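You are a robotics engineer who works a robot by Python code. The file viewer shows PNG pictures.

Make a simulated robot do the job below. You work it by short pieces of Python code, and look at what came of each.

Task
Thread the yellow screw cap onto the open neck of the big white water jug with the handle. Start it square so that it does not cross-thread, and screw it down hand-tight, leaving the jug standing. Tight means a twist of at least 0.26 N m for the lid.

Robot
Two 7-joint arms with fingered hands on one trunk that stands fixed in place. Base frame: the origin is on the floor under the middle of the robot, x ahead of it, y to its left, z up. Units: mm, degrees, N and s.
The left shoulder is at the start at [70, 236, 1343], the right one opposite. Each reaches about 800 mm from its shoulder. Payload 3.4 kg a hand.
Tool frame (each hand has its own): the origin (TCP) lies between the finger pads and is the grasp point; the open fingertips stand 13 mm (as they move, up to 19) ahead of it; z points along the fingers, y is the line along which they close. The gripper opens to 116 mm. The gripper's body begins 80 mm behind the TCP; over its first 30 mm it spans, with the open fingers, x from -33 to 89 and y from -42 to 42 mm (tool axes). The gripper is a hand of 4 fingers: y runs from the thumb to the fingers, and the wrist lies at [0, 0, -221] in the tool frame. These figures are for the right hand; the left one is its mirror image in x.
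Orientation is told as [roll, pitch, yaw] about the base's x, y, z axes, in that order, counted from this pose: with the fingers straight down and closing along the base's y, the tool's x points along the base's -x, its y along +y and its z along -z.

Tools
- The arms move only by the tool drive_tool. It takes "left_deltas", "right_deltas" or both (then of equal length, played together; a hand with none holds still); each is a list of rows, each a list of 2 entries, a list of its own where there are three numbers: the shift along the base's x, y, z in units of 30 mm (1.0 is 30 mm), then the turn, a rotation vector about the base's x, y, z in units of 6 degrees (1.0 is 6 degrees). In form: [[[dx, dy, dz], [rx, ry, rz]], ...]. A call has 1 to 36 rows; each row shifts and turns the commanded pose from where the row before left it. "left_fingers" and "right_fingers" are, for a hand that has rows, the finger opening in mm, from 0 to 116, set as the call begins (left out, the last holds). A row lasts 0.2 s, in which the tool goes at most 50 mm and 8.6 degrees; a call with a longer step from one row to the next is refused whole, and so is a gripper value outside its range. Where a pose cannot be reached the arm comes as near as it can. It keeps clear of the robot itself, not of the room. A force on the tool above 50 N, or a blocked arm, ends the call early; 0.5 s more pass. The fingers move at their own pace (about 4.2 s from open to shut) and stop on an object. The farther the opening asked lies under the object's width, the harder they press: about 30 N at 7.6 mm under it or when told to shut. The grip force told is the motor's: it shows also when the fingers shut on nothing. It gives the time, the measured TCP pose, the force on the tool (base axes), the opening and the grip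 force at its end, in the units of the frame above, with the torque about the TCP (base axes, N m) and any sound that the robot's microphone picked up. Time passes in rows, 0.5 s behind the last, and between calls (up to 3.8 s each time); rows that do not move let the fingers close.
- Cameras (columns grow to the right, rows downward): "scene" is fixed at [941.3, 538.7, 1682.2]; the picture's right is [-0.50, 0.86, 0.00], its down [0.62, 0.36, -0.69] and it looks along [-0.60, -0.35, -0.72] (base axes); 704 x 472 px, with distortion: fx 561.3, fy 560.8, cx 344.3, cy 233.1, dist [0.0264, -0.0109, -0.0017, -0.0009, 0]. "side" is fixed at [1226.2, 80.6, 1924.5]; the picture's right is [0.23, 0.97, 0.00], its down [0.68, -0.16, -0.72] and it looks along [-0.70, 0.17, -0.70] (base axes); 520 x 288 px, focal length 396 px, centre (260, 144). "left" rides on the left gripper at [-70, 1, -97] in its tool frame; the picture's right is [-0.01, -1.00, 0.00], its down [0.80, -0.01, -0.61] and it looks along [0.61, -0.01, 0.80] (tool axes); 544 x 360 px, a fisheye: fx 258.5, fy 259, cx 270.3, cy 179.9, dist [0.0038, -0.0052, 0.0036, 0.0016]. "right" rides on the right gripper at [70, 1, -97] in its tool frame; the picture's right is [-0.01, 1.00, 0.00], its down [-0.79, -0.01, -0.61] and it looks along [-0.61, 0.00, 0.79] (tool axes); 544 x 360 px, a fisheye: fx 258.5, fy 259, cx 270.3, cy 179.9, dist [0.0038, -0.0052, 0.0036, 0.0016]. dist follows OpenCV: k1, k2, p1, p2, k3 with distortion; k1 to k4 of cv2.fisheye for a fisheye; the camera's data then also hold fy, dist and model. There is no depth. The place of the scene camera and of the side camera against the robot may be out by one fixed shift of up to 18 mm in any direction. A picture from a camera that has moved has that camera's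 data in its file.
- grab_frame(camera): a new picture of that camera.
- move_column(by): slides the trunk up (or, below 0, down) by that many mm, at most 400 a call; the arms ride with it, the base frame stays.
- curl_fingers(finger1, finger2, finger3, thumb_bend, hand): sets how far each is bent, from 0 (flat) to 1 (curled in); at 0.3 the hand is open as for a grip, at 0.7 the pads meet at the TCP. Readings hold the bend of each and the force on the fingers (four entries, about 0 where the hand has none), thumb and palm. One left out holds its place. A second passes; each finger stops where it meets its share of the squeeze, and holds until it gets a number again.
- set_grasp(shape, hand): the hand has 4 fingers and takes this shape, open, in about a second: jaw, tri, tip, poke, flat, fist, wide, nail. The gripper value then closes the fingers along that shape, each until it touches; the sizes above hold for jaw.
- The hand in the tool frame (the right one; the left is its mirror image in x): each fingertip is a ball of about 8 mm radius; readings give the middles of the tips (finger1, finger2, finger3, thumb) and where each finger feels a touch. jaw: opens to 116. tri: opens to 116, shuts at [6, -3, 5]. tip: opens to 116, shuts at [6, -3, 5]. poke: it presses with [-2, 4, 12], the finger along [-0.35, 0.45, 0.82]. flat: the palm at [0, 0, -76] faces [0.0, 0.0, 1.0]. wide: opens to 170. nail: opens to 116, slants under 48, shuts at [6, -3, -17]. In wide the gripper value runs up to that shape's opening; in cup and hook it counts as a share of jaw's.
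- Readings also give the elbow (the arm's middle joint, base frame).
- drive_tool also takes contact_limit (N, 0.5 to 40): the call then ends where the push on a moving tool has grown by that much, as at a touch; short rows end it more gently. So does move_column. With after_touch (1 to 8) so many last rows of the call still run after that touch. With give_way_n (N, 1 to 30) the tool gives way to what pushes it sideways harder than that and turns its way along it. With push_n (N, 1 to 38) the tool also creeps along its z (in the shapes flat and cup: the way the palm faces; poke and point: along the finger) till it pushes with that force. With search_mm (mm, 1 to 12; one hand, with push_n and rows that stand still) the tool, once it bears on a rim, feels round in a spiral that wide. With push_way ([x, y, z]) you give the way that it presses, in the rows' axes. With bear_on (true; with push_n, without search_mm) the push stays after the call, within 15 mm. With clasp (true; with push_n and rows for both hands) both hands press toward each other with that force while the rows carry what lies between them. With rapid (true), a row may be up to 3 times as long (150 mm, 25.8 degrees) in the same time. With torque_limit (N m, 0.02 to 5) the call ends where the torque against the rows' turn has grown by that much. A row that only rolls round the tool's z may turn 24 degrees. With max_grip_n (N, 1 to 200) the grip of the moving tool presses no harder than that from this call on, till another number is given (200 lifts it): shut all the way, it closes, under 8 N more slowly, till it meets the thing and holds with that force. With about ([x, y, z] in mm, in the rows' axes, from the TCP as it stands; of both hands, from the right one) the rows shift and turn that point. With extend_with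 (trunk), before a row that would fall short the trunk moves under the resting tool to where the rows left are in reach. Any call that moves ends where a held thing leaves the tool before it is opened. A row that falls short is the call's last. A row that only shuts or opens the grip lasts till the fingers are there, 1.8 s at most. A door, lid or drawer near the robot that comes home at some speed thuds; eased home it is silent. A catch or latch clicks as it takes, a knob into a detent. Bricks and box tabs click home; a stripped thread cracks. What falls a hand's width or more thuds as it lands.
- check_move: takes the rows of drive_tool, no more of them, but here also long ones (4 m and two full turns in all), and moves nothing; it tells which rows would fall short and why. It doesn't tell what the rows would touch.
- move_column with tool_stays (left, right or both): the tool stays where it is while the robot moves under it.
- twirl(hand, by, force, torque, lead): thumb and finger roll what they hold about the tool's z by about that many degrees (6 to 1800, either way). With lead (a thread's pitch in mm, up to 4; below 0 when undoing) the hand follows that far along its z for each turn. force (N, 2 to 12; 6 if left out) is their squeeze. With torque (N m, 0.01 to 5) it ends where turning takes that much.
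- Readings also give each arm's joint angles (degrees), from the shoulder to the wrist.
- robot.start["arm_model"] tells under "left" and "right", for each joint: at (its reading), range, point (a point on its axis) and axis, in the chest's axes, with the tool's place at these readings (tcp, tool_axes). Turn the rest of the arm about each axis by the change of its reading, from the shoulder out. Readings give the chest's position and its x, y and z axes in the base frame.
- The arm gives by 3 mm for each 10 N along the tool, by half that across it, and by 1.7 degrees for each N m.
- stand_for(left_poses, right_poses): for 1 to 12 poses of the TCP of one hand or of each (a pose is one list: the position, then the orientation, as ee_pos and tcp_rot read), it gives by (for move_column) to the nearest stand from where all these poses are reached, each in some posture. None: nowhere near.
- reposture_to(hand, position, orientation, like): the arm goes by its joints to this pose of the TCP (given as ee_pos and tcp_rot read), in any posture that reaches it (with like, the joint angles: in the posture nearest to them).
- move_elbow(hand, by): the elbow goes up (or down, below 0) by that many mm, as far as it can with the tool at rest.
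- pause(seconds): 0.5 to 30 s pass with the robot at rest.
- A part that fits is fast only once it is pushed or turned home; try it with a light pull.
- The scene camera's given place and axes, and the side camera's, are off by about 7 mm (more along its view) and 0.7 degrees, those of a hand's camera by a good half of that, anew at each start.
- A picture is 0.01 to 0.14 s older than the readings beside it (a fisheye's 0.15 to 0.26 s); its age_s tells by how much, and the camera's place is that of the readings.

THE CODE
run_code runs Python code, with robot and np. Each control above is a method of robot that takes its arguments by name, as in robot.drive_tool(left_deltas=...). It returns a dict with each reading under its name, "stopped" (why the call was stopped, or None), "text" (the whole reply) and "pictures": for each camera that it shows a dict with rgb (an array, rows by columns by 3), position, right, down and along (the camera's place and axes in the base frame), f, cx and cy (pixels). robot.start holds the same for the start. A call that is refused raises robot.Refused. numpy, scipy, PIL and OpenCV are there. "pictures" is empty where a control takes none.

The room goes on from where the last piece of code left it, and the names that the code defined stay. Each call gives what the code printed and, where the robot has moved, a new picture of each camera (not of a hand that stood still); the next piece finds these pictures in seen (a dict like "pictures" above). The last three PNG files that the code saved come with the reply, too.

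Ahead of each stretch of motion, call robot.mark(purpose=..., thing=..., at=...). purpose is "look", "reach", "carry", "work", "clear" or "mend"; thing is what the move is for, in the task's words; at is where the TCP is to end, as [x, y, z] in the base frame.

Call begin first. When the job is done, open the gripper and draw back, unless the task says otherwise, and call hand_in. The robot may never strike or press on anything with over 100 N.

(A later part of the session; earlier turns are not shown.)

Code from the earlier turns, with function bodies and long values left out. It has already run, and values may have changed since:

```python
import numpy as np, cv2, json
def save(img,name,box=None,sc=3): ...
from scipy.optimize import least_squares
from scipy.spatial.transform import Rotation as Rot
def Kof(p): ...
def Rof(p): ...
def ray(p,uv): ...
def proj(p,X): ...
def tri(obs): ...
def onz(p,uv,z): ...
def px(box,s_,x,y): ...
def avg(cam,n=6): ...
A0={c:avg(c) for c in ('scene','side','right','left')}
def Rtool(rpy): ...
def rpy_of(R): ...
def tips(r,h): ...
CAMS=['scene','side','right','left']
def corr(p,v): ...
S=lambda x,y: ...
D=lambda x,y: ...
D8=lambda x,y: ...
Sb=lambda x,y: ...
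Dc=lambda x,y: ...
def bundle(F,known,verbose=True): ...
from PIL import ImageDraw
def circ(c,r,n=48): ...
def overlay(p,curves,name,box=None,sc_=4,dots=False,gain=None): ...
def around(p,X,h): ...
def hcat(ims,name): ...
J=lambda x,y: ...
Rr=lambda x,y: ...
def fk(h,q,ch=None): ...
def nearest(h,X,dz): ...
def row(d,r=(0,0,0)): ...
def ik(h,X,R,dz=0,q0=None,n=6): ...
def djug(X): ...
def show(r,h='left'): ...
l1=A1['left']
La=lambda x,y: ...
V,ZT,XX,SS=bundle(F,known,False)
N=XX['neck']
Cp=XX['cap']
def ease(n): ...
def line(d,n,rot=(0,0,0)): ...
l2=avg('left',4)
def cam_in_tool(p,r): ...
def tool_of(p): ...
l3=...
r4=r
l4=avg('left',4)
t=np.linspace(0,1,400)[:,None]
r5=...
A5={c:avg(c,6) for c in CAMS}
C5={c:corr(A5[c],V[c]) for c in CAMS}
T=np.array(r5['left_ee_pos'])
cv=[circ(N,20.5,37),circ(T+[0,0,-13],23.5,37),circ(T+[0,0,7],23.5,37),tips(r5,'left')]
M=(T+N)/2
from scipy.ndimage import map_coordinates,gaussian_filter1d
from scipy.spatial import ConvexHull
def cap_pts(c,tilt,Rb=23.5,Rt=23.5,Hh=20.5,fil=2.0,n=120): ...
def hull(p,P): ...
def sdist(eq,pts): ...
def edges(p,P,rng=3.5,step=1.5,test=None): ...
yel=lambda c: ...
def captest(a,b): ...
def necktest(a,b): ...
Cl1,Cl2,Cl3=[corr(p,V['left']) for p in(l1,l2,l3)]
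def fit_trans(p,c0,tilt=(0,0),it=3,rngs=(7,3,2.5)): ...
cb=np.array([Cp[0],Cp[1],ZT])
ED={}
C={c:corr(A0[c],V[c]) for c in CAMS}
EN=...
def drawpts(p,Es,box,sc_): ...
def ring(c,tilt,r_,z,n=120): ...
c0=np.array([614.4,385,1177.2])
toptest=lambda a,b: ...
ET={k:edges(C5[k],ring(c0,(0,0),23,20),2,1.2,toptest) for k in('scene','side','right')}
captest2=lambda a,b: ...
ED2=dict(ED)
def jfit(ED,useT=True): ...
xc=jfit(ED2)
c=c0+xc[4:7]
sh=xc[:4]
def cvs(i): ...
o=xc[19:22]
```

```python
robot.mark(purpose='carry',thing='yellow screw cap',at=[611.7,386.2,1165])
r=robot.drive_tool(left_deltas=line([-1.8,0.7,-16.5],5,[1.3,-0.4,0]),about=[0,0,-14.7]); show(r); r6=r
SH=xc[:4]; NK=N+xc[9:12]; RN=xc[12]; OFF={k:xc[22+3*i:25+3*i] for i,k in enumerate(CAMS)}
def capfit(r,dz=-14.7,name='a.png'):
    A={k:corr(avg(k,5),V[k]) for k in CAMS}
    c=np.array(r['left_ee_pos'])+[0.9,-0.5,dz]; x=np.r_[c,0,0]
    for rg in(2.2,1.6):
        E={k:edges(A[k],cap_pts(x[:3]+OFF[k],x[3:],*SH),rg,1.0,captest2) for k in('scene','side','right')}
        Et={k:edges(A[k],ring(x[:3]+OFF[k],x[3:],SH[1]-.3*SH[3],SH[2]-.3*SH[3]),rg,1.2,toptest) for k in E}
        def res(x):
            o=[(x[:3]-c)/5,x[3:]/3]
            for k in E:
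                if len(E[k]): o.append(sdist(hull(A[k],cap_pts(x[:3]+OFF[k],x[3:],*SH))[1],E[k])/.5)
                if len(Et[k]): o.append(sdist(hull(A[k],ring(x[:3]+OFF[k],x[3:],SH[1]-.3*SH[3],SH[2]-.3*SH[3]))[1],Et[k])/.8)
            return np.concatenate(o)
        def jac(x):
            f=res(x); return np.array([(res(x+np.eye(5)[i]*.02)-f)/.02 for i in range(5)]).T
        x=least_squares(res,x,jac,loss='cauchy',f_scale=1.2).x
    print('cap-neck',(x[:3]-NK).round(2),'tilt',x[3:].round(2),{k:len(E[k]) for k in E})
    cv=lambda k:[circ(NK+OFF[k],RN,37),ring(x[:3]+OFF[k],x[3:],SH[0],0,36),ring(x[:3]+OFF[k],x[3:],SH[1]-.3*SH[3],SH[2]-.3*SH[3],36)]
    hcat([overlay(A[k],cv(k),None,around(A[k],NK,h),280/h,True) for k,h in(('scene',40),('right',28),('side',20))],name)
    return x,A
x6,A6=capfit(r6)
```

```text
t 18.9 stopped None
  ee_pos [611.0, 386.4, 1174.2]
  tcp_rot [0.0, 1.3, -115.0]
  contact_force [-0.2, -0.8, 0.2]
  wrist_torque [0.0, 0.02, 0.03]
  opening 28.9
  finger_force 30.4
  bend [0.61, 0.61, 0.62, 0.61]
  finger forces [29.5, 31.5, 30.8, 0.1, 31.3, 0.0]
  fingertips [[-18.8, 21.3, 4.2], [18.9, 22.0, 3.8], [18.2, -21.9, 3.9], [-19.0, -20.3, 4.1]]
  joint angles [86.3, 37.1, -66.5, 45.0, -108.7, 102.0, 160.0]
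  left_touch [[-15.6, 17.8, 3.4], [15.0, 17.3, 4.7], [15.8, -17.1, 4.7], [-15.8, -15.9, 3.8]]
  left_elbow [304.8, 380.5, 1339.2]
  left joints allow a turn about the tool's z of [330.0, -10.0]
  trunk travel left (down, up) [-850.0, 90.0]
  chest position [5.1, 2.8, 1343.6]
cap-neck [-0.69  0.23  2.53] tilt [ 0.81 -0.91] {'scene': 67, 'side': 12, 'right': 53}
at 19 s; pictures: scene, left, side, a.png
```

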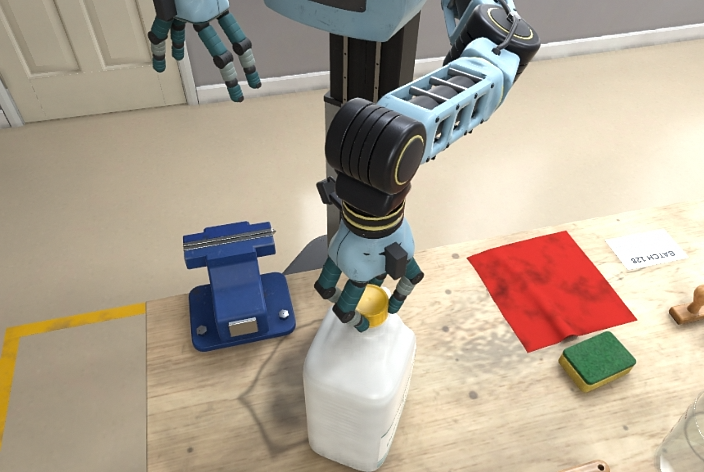

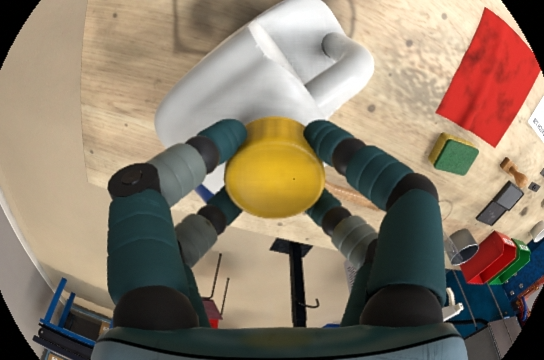

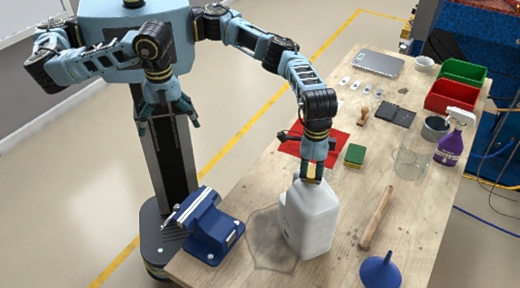

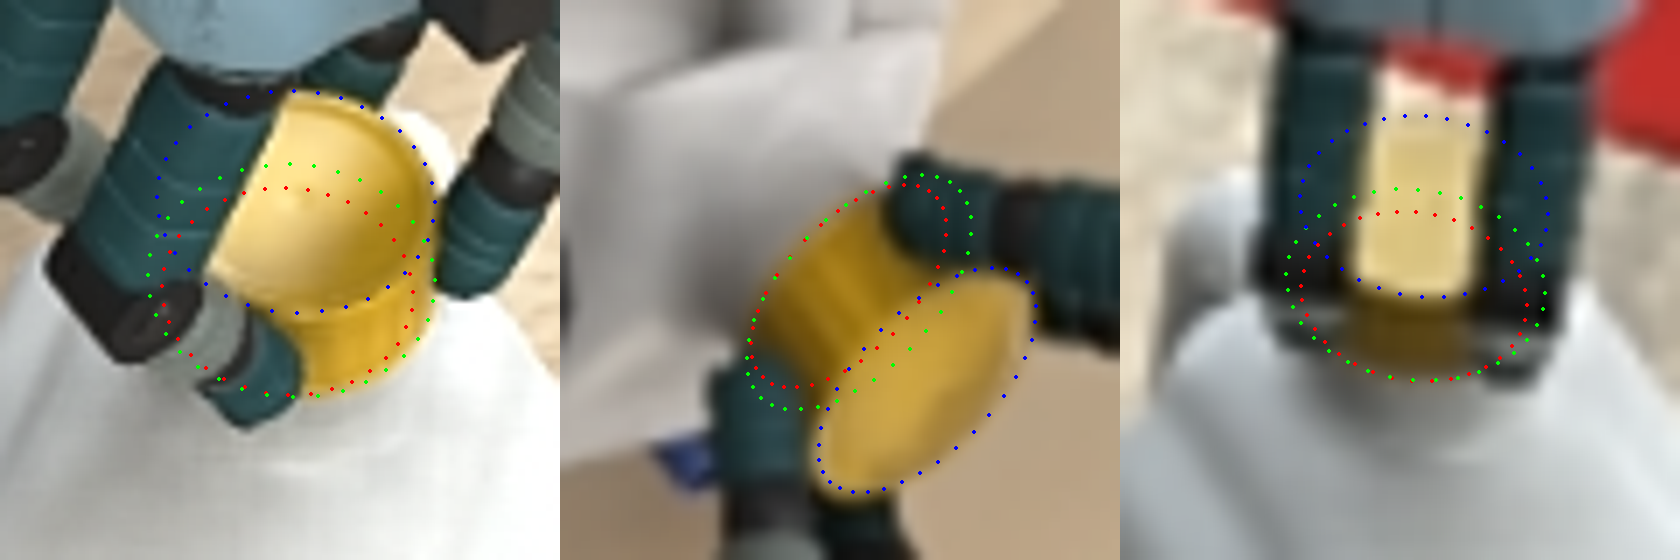

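```python
rows=[row([0.7,-0.2,-1.2],[-0.25,0.25,0])]+[row([0,0,-1.2])]*14
r=robot.drive_tool(left_deltas=rows,contact_limit=3); show(r); r7=r
x7,A7=capfit(r7)
```

```text
t 20.8 stopped stopped in row 7 (left hand): the force on the tool changed by as much as was asked; the commanded pose now lies on the row's line, as far along as the tool got
  ee_pos [610.8, 384.7, 1168.3]
  tcp_rot [-0.1, 0.7, -114.9]
  contact_force [1.1, -0.4, -0.1]
  wrist_torque [-0.08, -0.04, 0.0]
  opening 28.9
  finger_force 30.4
  bend [0.62, 0.61, 0.62, 0.61]
  finger forces [30.4, 32.4, 31.1, 0.0, 31.5, 0.0]
  fingertips [[-18.8, 21.3, 4.2], [18.9, 22.0, 3.8], [18.2, -21.9, 3.9], [-19.0, -20.3, 4.1]]
  joint angles [85.9, 36.6, -66.5, 43.7, -108.5, 101.6, 159.4]
  left_touch [[-15.8, 16.6, 4.5], [16.0, 18.3, 4.3], [15.8, -17.5, 4.2], [-15.9, -16.2, 3.6]]
  left_elbow [308.0, 377.9, 1337.2]
  left joints allow a turn about the tool's z of [330.0, -10.0]
  trunk travel left (down, up) [-850.0, 90.0]
  chest position [5.3, 2.9, 1343.5]
  stopped in row 7 (left hand) the force on the tool changed by as much as was asked; the commanded pose now lies on the row's line, as far along as the tool got
cap-neck [-0.05 -0.28 -2.87] tilt [-0.02 -0.38] {'scene': 66, 'side': 9, 'right': 58}
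at 21 s; pictures: scene, left, side, a.png
```

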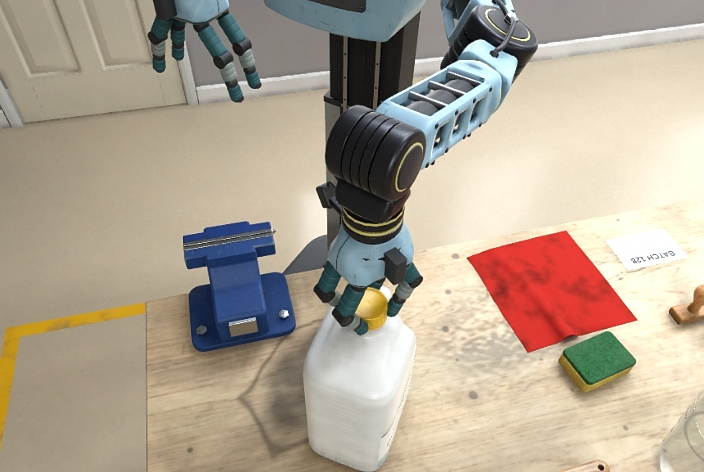

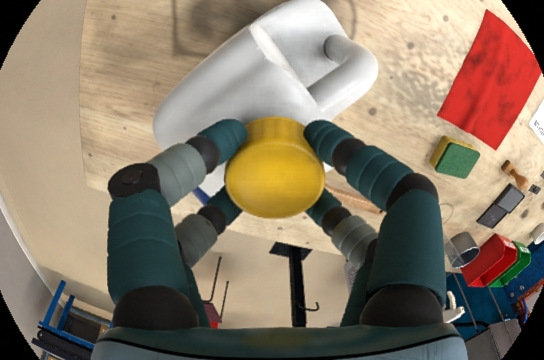

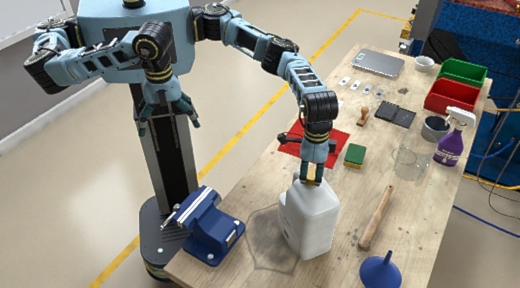

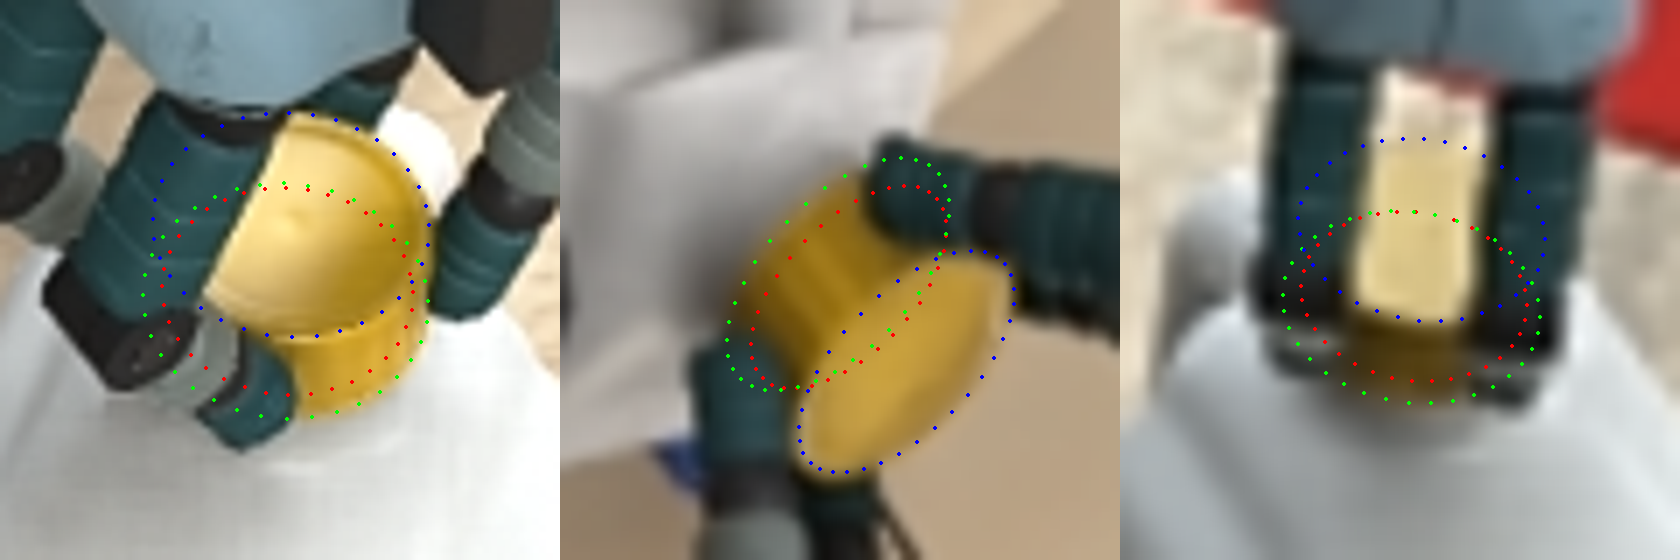

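```python
robot.mark(purpose='work',thing='yellow screw cap',at=[611.5,385.5,1158])
r=robot.drive_tool(left_deltas=[row([0,0,0])]*5,push_n=5,push_way=[0,0,-1]); show(r); r8=r
x8,A8=capfit(r8)
```

```text
t 22.5 stopped None
  ee_pos [610.9, 384.6, 1168.2]
  tcp_rot [-0.1, 0.7, -114.9]
  contact_force [2.5, 0.2, 4.3]
  wrist_torque [-0.08, -0.05, 0.02]
  opening 28.8
  finger_force 30.1
  bend [0.62, 0.61, 0.61, 0.61]
  finger forces [31.2, 32.2, 32.1, 0.1, 29.3, 0.0]
  fingertips [[-18.8, 21.3, 4.2], [18.8, 21.3, 4.5], [18.2, -21.9, 3.9], [-19.0, -20.3, 4.1]]
  joint angles [85.9, 36.5, -66.6, 43.4, -108.6, 101.5, 159.2]
  left_mean force [2.33, 0.51, 4.01]
  left_touch [[-16.8, 17.1, 3.6], [16.4, 18.6, 4.0], [15.7, -16.6, 4.3], [-16.0, -16.0, 4.2]]
  left_elbow [308.0, 377.9, 1337.2]
  left joints allow a turn about the tool's z of [330.0, -10.0]
  trunk travel left (down, up) [-850.0, 90.0]
  chest position [4.9, 2.5, 1343.6]
cap-neck [-0.07 -0.29 -2.92] tilt [ 0.02 -0.91] {'scene': 67, 'side': 10, 'right': 54}
at 22 s; pictures: scene, side, a.png
```

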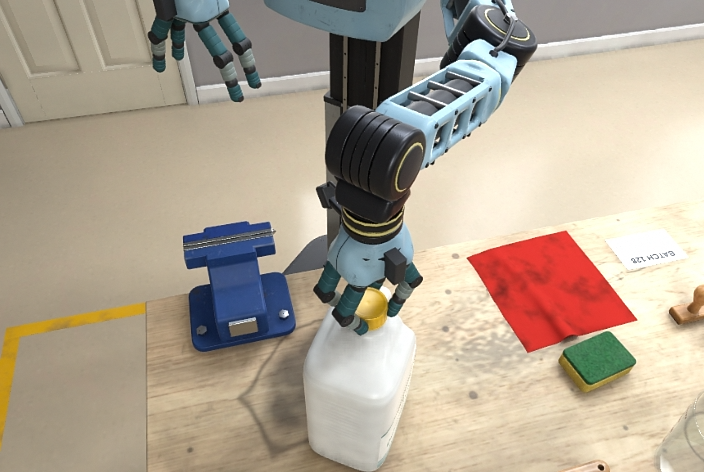

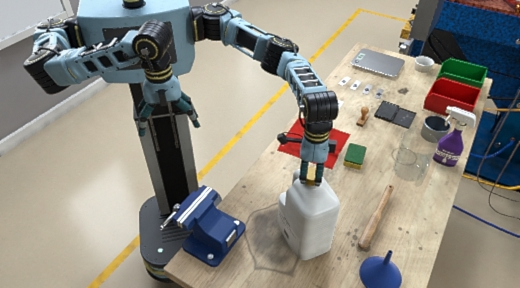

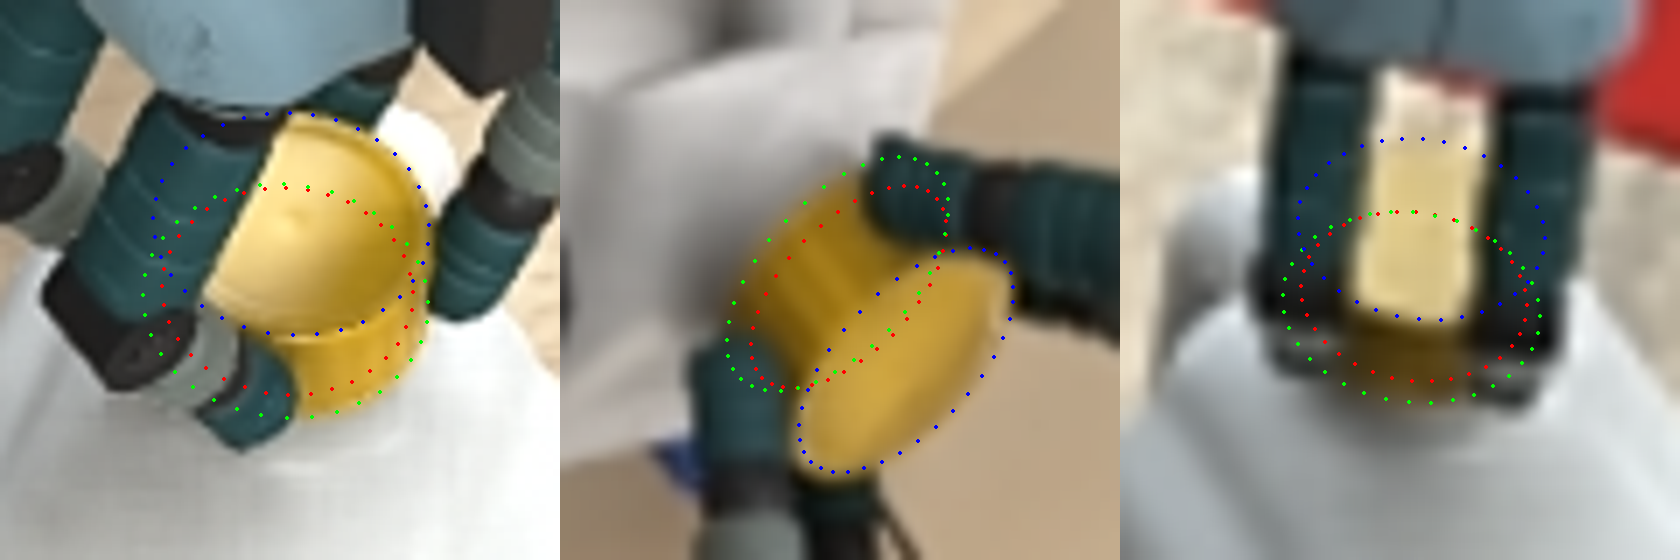

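```python
def jugcheck(name='b.png'):
    a=A0['scene']['rgb'];b=avg('scene',3)['rgb']; c=A0['side']['rgb'];d=avg('side',3)['rgb']
    for nm,(x0,y0,x1,y1) in dict(label=(374,428,394,462),leftfoot=(300,430,325,462),right=(400,345,420,400)).items():
        ga=cv2.cvtColor(a,cv2.COLOR_RGB2GRAY);gb=cv2.cvtColor(b,cv2.COLOR_RGB2GRAY)
        p0=np.array([[[(x0+x1)/2,(y0+y1)/2]]],np.float32)
        p1,st,_=cv2.calcOpticalFlowPyrLK(ga,gb,p0,None,winSize=(x1-x0,y1-y0),maxLevel=1); print(nm,(p1-p0).ravel().round(1),end='; ')
    print()
    df=lambda u,v:np.clip(128+2*(v.astype(int)-u),0,255).astype(np.uint8)
    hcat([overlay({'rgb':b},[],None,(280,260,440,472),3.5),overlay({'rgb':df(a,b)},[],None,(280,260,440,472),3.5),overlay({'rgb':df(c,d)},[],None,(265,155,355,270),6)],name)
rows=[row([0.3,0.1,0],[-0.3,0,-4]),row([0.2,0,0],[-0.1,0,-8])]+[row([0,0,0],[0,0,-10])]*10+[row([0,0,0],[0,0,-8])]
r=robot.drive_tool(left_deltas=rows,push_n=6,push_way=[0,0,-1],torque_limit=0.2); show(r); r9=r
x9,A9=capfit(r9); jugcheck()
```

```text
t 25.7 stopped None
  ee_pos [610.7, 386.6, 1166.6]
  tcp_rot [0.0, 0.5, 125.0]
  contact_force [3.5, 1.6, 7.1]
  wrist_torque [0.03, -0.01, 0.04]
  opening 28.8
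  finger_force 29.9
  bend [0.62, 0.61, 0.61, 0.61]
  finger forces [30.0, 30.6, 33.7, 0.0, 30.7, 0.0]
  fingertips [[-18.8, 20.4, 3.5], [18.8, 21.3, 4.5], [18.2, -21.9, 3.9], [-19.0, -20.3, 4.1]]
  joint angles [87.7, 37.5, -71.6, 43.3, -103.5, 99.6, 39.3]
  left_touch [[-15.9, 16.8, 3.4], [16.1, 18.1, 3.6], [16.3, -16.4, 4.0], [-16.1, -16.5, 3.9]]
  left_elbow [304.6, 383.0, 1343.5]
  left joints allow a turn about the tool's z of [210.0, -130.0]
  trunk travel left (down, up) [-850.0, 90.0]
  chest position [4.8, 2.4, 1343.6]
cap-neck [ 0.34  0.18 -3.76] tilt [ 2.57 -1.82] {'scene': 39, 'side': 19, 'right': 55}
label [-0.2 -0.5]; leftfoot [ 0.  -0.4]; right [0.2 0. ];
at 26 s; pictures: scene, left, side, a.png, b.png
```

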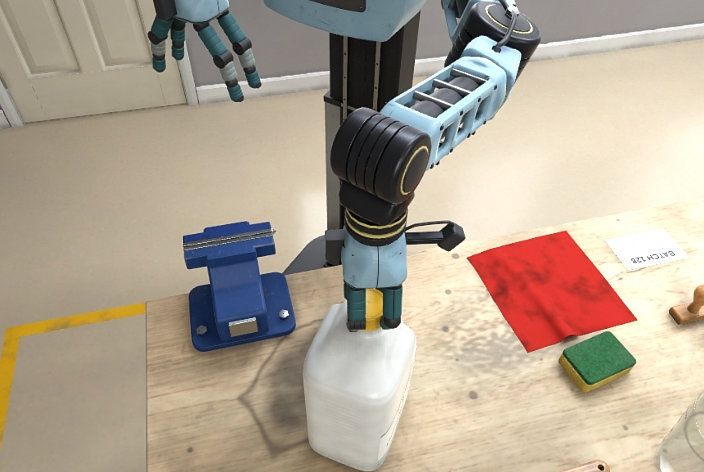

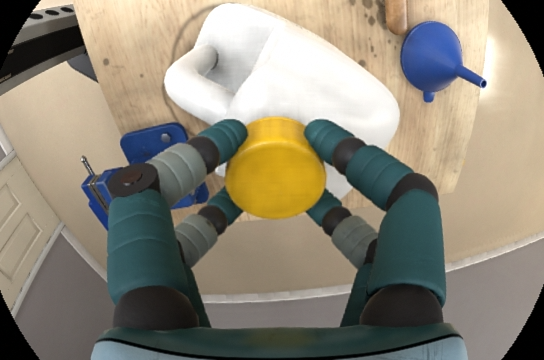

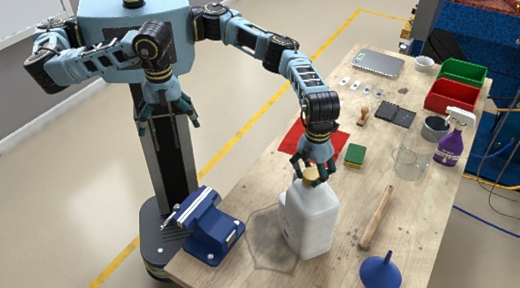

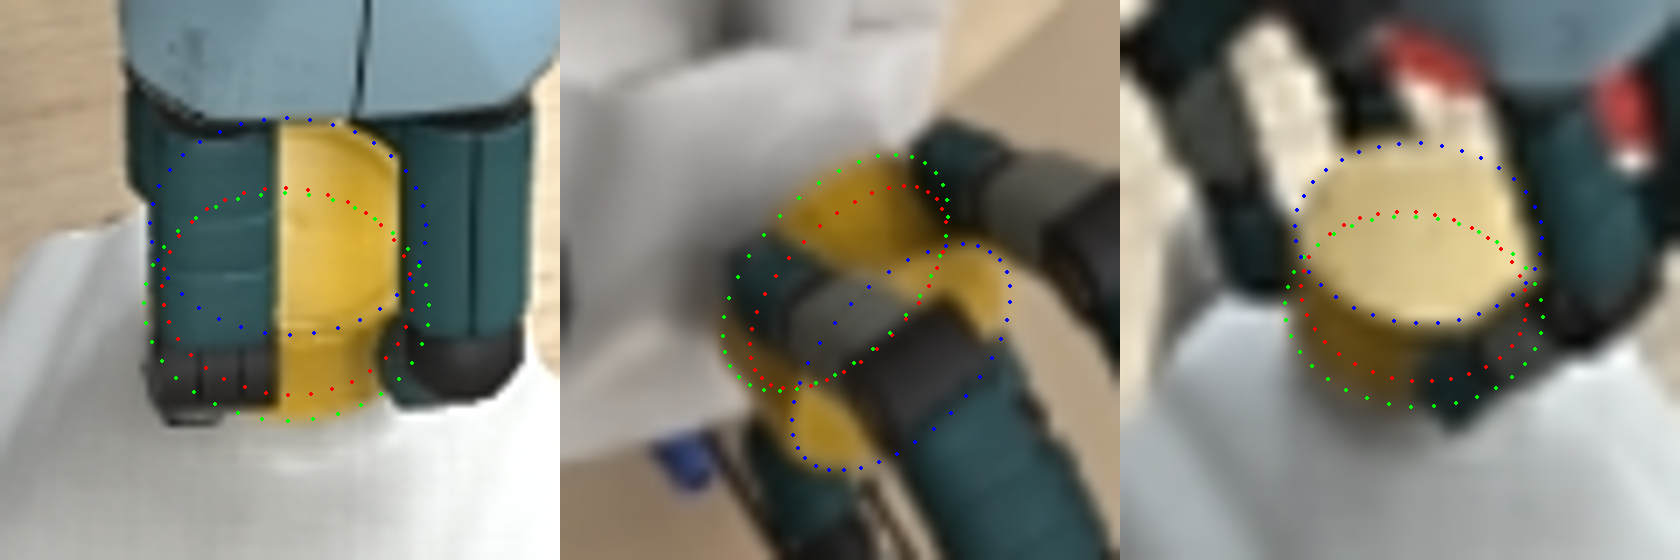

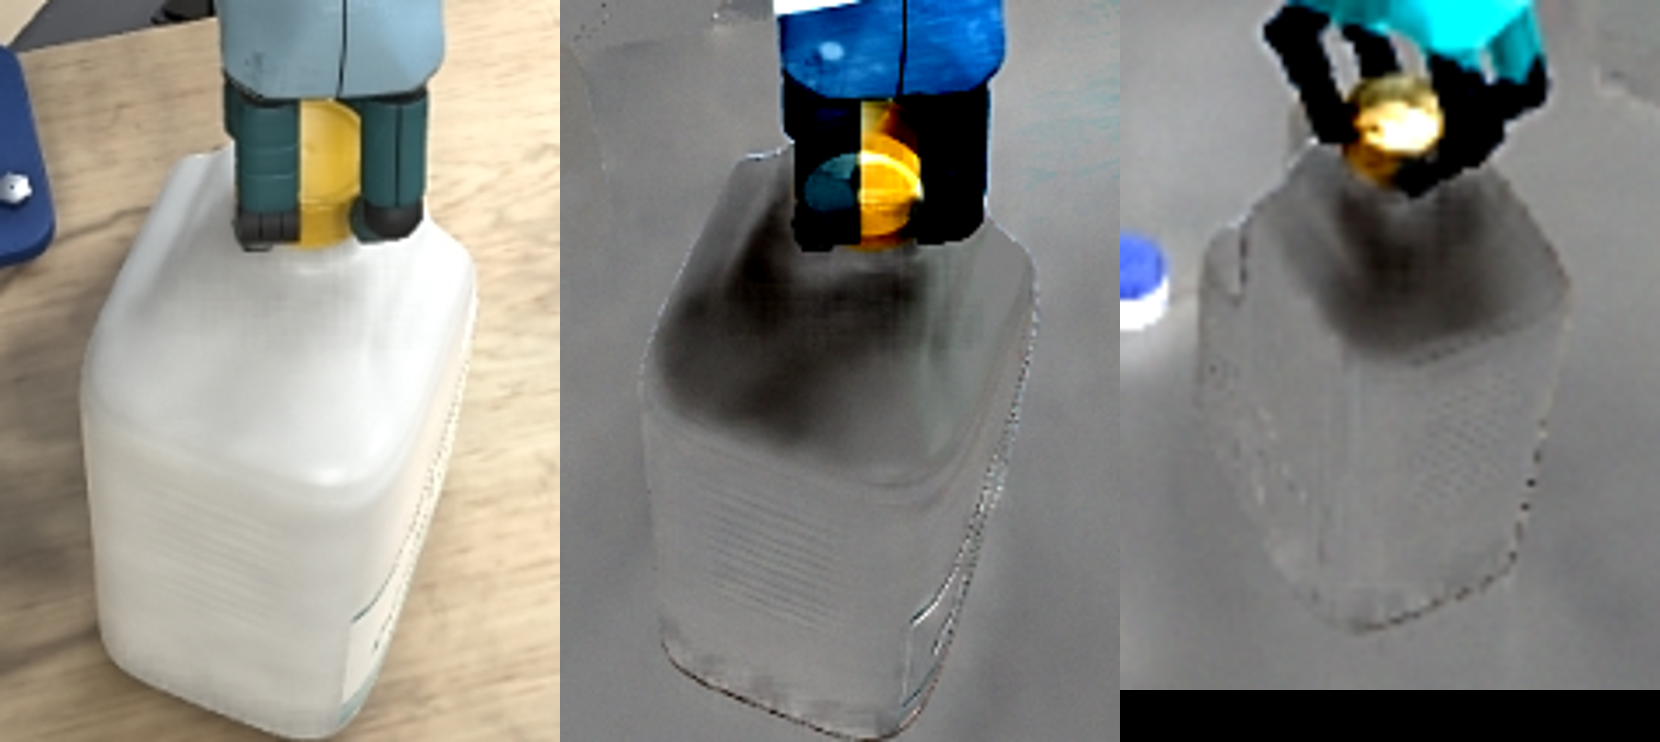

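```python
rows=[row([0.4,0.15,0],[0,0,-6]),row([0.4,0.1,0],[0,0,-10])]+[row([0,0,0],[0,0,-10])]*9+[row([0,0,0],[0,0,-7])]*14
r=robot.drive_tool(left_deltas=rows,push_n=12,push_way=[0,0,-1],torque_limit=0.16); show(r); r10=r
x10,A10=capfit(r10); jugcheck()
```

```text
t 29.7 stopped stopped in row 18 (left hand): the torque grew by the amount asked; the commanded pose is now the measured one
  ee_pos [613.4, 386.3, 1164.4]
  tcp_rot [-0.2, 0.3, -12.5]
  contact_force [-0.9, -1.1, 1.9]
  wrist_torque [0.0, -0.03, -0.24]
  opening 28.9
  finger_force 30.5
  bend [0.62, 0.61, 0.61, 0.61]
  finger forces [31.9, 31.7, 35.5, 0.0, 31.6, 0.0]
  fingertips [[-18.8, 20.4, 3.5], [18.8, 21.3, 4.5], [18.2, -21.9, 3.9], [-19.0, -20.3, 4.1]]
  joint angles [90.0, 35.6, -76.8, 39.4, -100.2, 98.5, -99.5]
  left_touch [[-16.2, 17.0, 3.2], [16.1, 17.8, 3.2], [16.3, -17.7, 3.7], [-15.4, -17.9, 4.3]]
  left_elbow [312.1, 375.3, 1350.4]
  left joints allow a turn about the tool's z of [70.0, -270.0]
  trunk travel left (down, up) [-850.0, 90.0]
  chest position [3.1, 0.6, 1343.9]
  stopped in row 18 (left hand) the torque grew by the amount asked; the commanded pose is now the measured one
cap-neck [ 0.59 -0.2  -6.05] tilt [ 1.13 -2.17] {'scene': 60, 'side': 24, 'right': 55}
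label [ 0.8 -0. ]; leftfoot [0.3 0.5]; right [-1.   0.2];
at 30 s; pictures: scene, left, side, a.png, b.png
```

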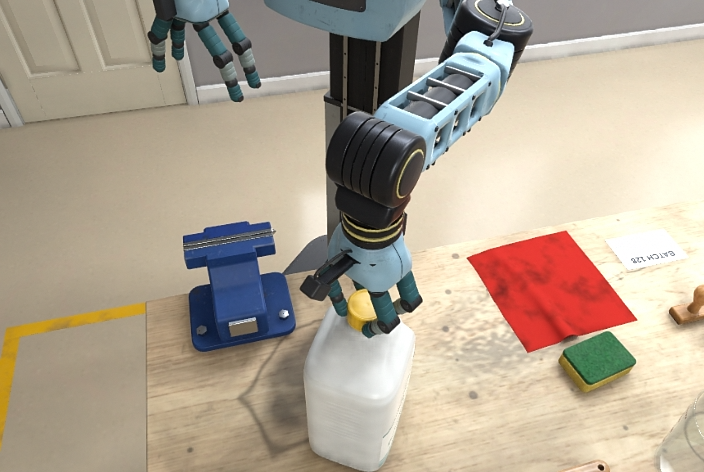

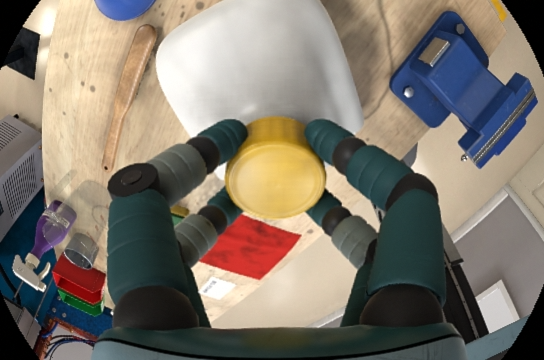

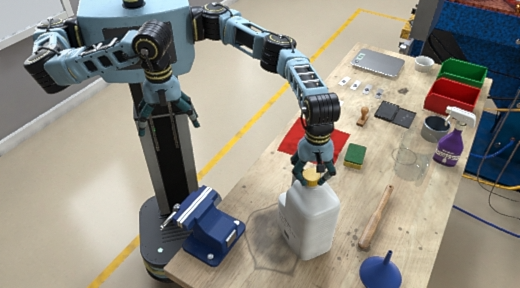

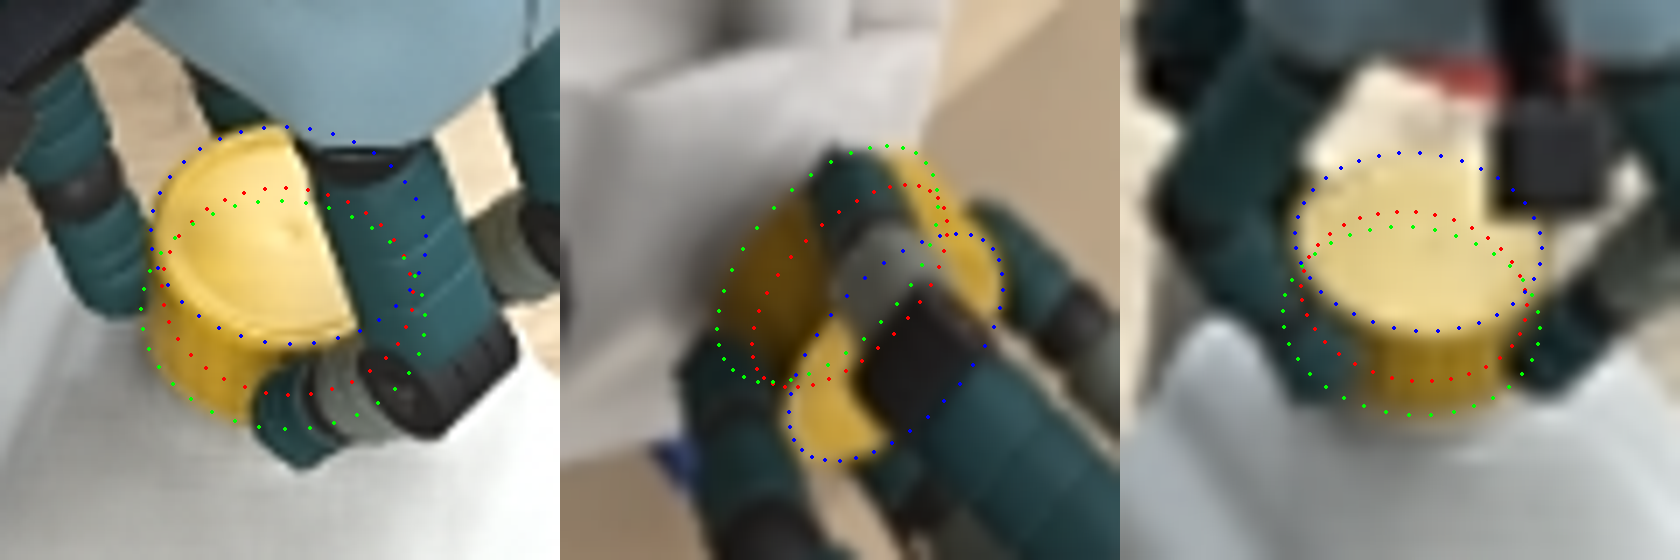

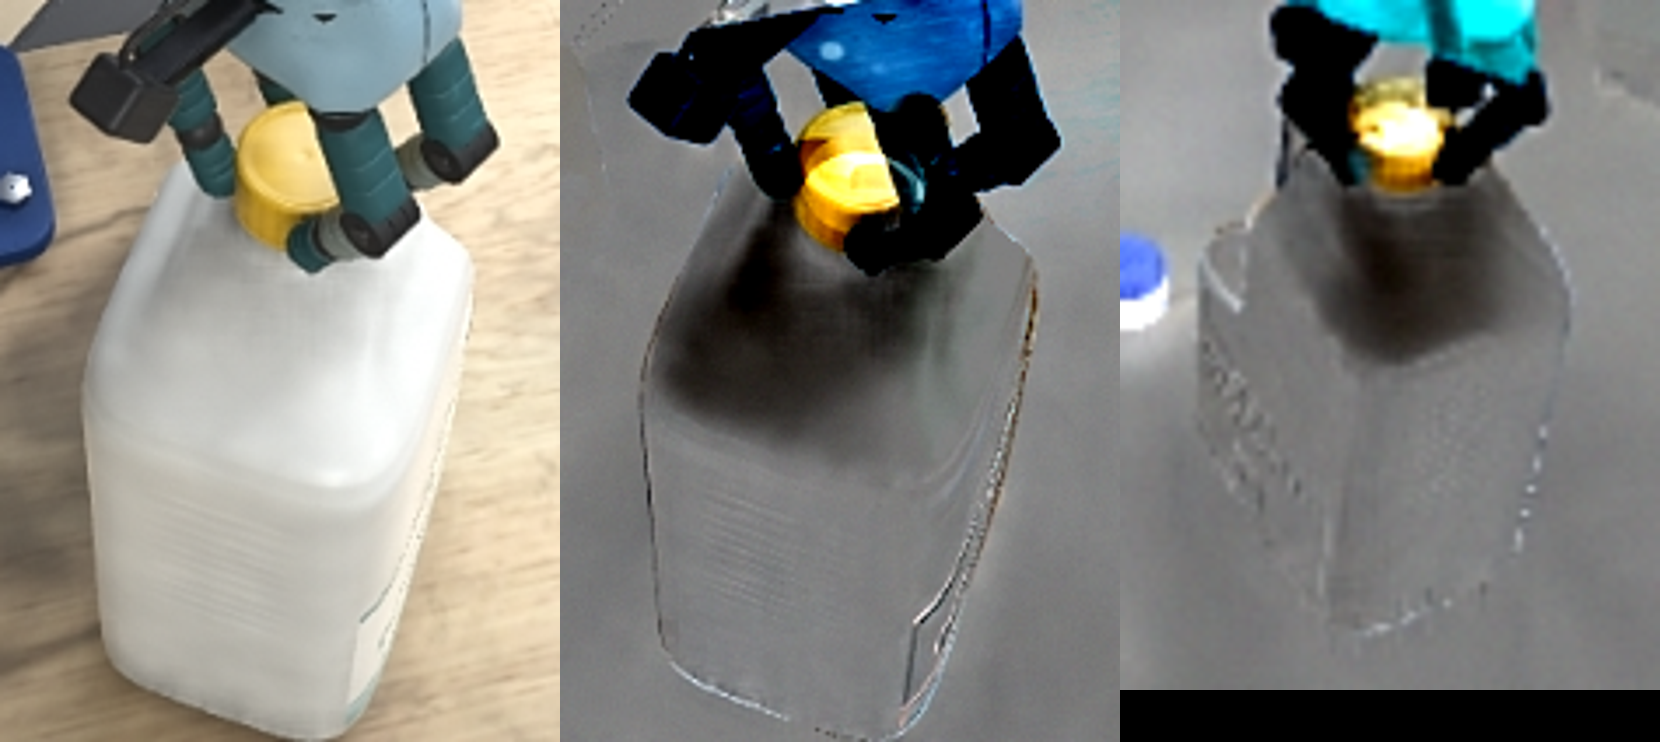

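```python
rows=[row([0,0,0],[0,0,-0.5])]*2+[row([0,0,0],[0,0,-1.5])]*6+[row([0,0,0])]*2
r=robot.drive_tool(left_deltas=rows,push_n=15,push_way=[0,0,-1],torque_limit=0.7); show(r); r11=r
jugcheck()
```

```text
t 33.1 stopped None
  ee_pos [611.2, 385.8, 1164.1]
  tcp_rot [-0.2, 0.0, -21.1]
  contact_force [3.1, -0.6, 15.2]
  wrist_torque [0.04, 0.03, 0.48]
  opening 29.3
  finger_force 30.2
  bend [0.62, 0.61, 0.61, 0.61]
  finger forces [31.4, 35.2, 31.1, 0.1, 35.1, 0.0]
  fingertips [[-18.8, 20.4, 3.5], [18.8, 21.3, 4.5], [18.2, -21.9, 3.9], [-19.0, -20.3, 4.1]]
  joint angles [89.8, 36.0, -76.9, 39.9, -99.9, 98.1, -107.9]
  left_mean force [2.69, -0.92, 14.91]
  left_touch [[-16.2, 17.1, 2.4], [16.1, 17.7, 4.1], [15.4, -17.3, 3.8], [-16.1, -16.2, 4.1]]
  left_elbow [308.1, 372.5, 1347.7]
  left joints allow a turn about the tool's z of [60.0, -280.0]
  trunk travel left (down, up) [-850.0, 90.0]
  chest position [4.0, -0.6, 1343.9]
label [-0.7 -0.4]; leftfoot [-0.4 -0.1]; right [-1.  -0.1];
at 33 s; pictures: scene, left, side, b.png
```

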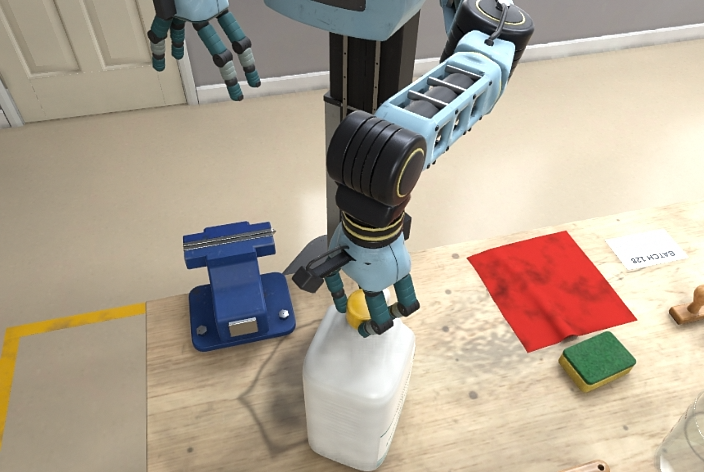

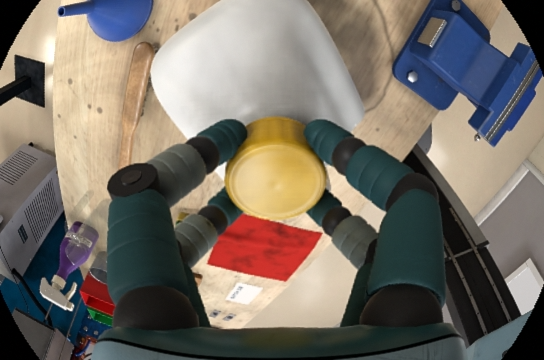

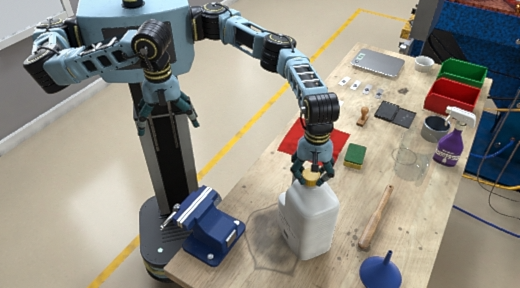

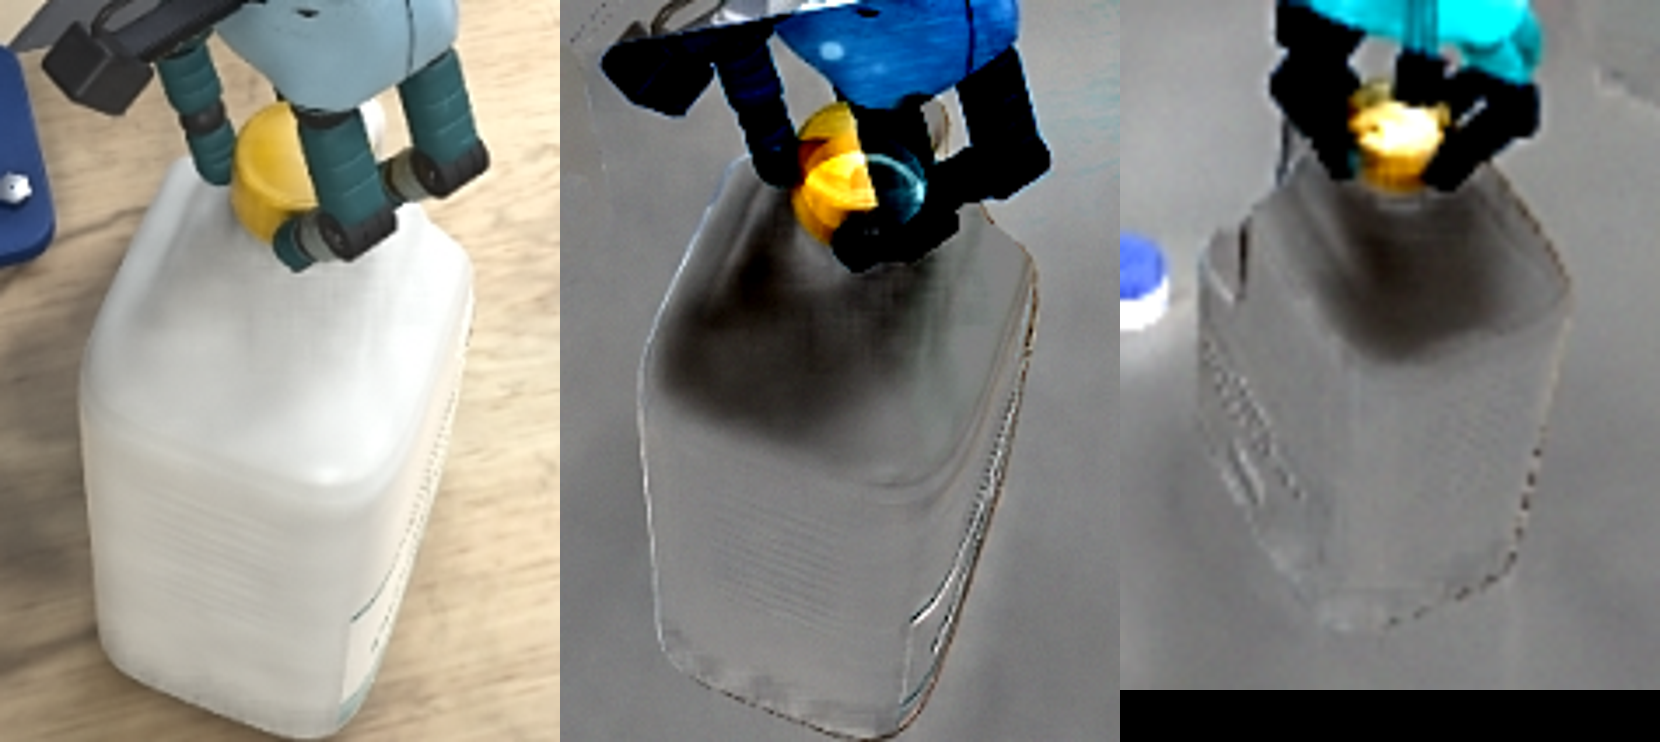

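```python
for q_ in (r8,r9,r10,r11): print([l for l in q_['text'].splitlines() if any(w in l.lower() for w in('sound','crack','click','heard','thud'))])
here=np.array(r11['left_ee_pos']); End=np.array([515,385,1265.])
B=np.array([here+[0,0,4],here+[0,0,75],[590,385,1258],End])
cur=(1-t)**3*B[0]+3*t*(1-t)**2*B[1]+3*t*t*(1-t)*B[2]+t**3*B[3]
sl=np.r_[0,np.cumsum(np.linalg.norm(np.diff(cur,axis=0),axis=1))]
W=np.array([np.interp(ease(11)*sl[-1],sl,cur[:,i]) for i in range(3)]).T; print(W.round(0).tolist())
rows=[row([0,0,2]),row([0,0,2]),row([0,0,0]),row([0,0,0]),row([0,0,0])]+[row(a) for a in np.diff(W,axis=0)]
ck=robot.check_move(left_deltas=rows)['text']; print(ck)
if ck.startswith('every row'):
    robot.mark(purpose='clear',thing='yellow screw cap',at=End.tolist())
    r=robot.drive_tool(left_deltas=rows,left_fingers=80); show(r); r12=r
    x12,A12=capfit(r11); jugcheck()
    overlay(A12['left'],[],'c.png',None,2.5)
```

```text
[]
[]
[]
[]
[[611.0, 386.0, 1168.0], [611.0, 386.0, 1172.0], [611.0, 386.0, 1182.0], [610.0, 386.0, 1197.0], [606.0, 386.0, 1215.0], [597.0, 385.0, 1234.0], [581.0, 385.0, 1248.0], [562.0, 385.0, 1257.0], [544.0, 385.0, 1261.0], [529.0, 385.0, 1263.0], [519.0, 385.0, 1265.0], [515.0, 385.0, 1265.0]]
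every row is in reach
left fingertips at the last pose, as now bent (base frame): [[542.0, 397.0, 1256.0], [507.0, 412.0, 1255.0], [491.0, 373.0, 1255.0], [527.0, 360.0, 1255.0]]
t 36.8 stopped None
  ee_pos [516.0, 384.7, 1258.9]
  tcp_rot [-0.1, 0.5, -22.1]
  contact_force [0.1, -0.4, 0.9]
  wrist_torque [0.0, 0.01, 0.01]
  opening 80.1
  finger_force 0.1
  bend [0.42, 0.42, 0.42, 0.43]
  finger forces [0.1, 0.0, 0.0, 0.0, 0.1, 0.0]
  fingertips [[-19.1, 47.7, 5.2], [18.7, 48.0, 4.8], [19.0, -49.1, 4.7], [-18.6, -49.2, 4.1]]
  joint angles [98.6, 57.7, -76.9, 77.1, -90.1, 111.1, -92.2]
  left_elbow [237.2, 452.0, 1373.9]
  left joints allow a turn about the tool's z of [80.0, -260.0]
  trunk travel left (down, up) [-850.0, 90.0]
  chest position [4.9, 2.2, 1341.7]
cap-neck [ 0.69 -1.32 -5.64] tilt [-1.41 -3.02] {'scene': 135, 'side': 61, 'right': 86}
label [-0.6 -0.6]; leftfoot [-0.3 -0.2]; right [-0.9 -0.1];
at 37 s; pictures: scene, left, side, a.png, b.png, c.png
```

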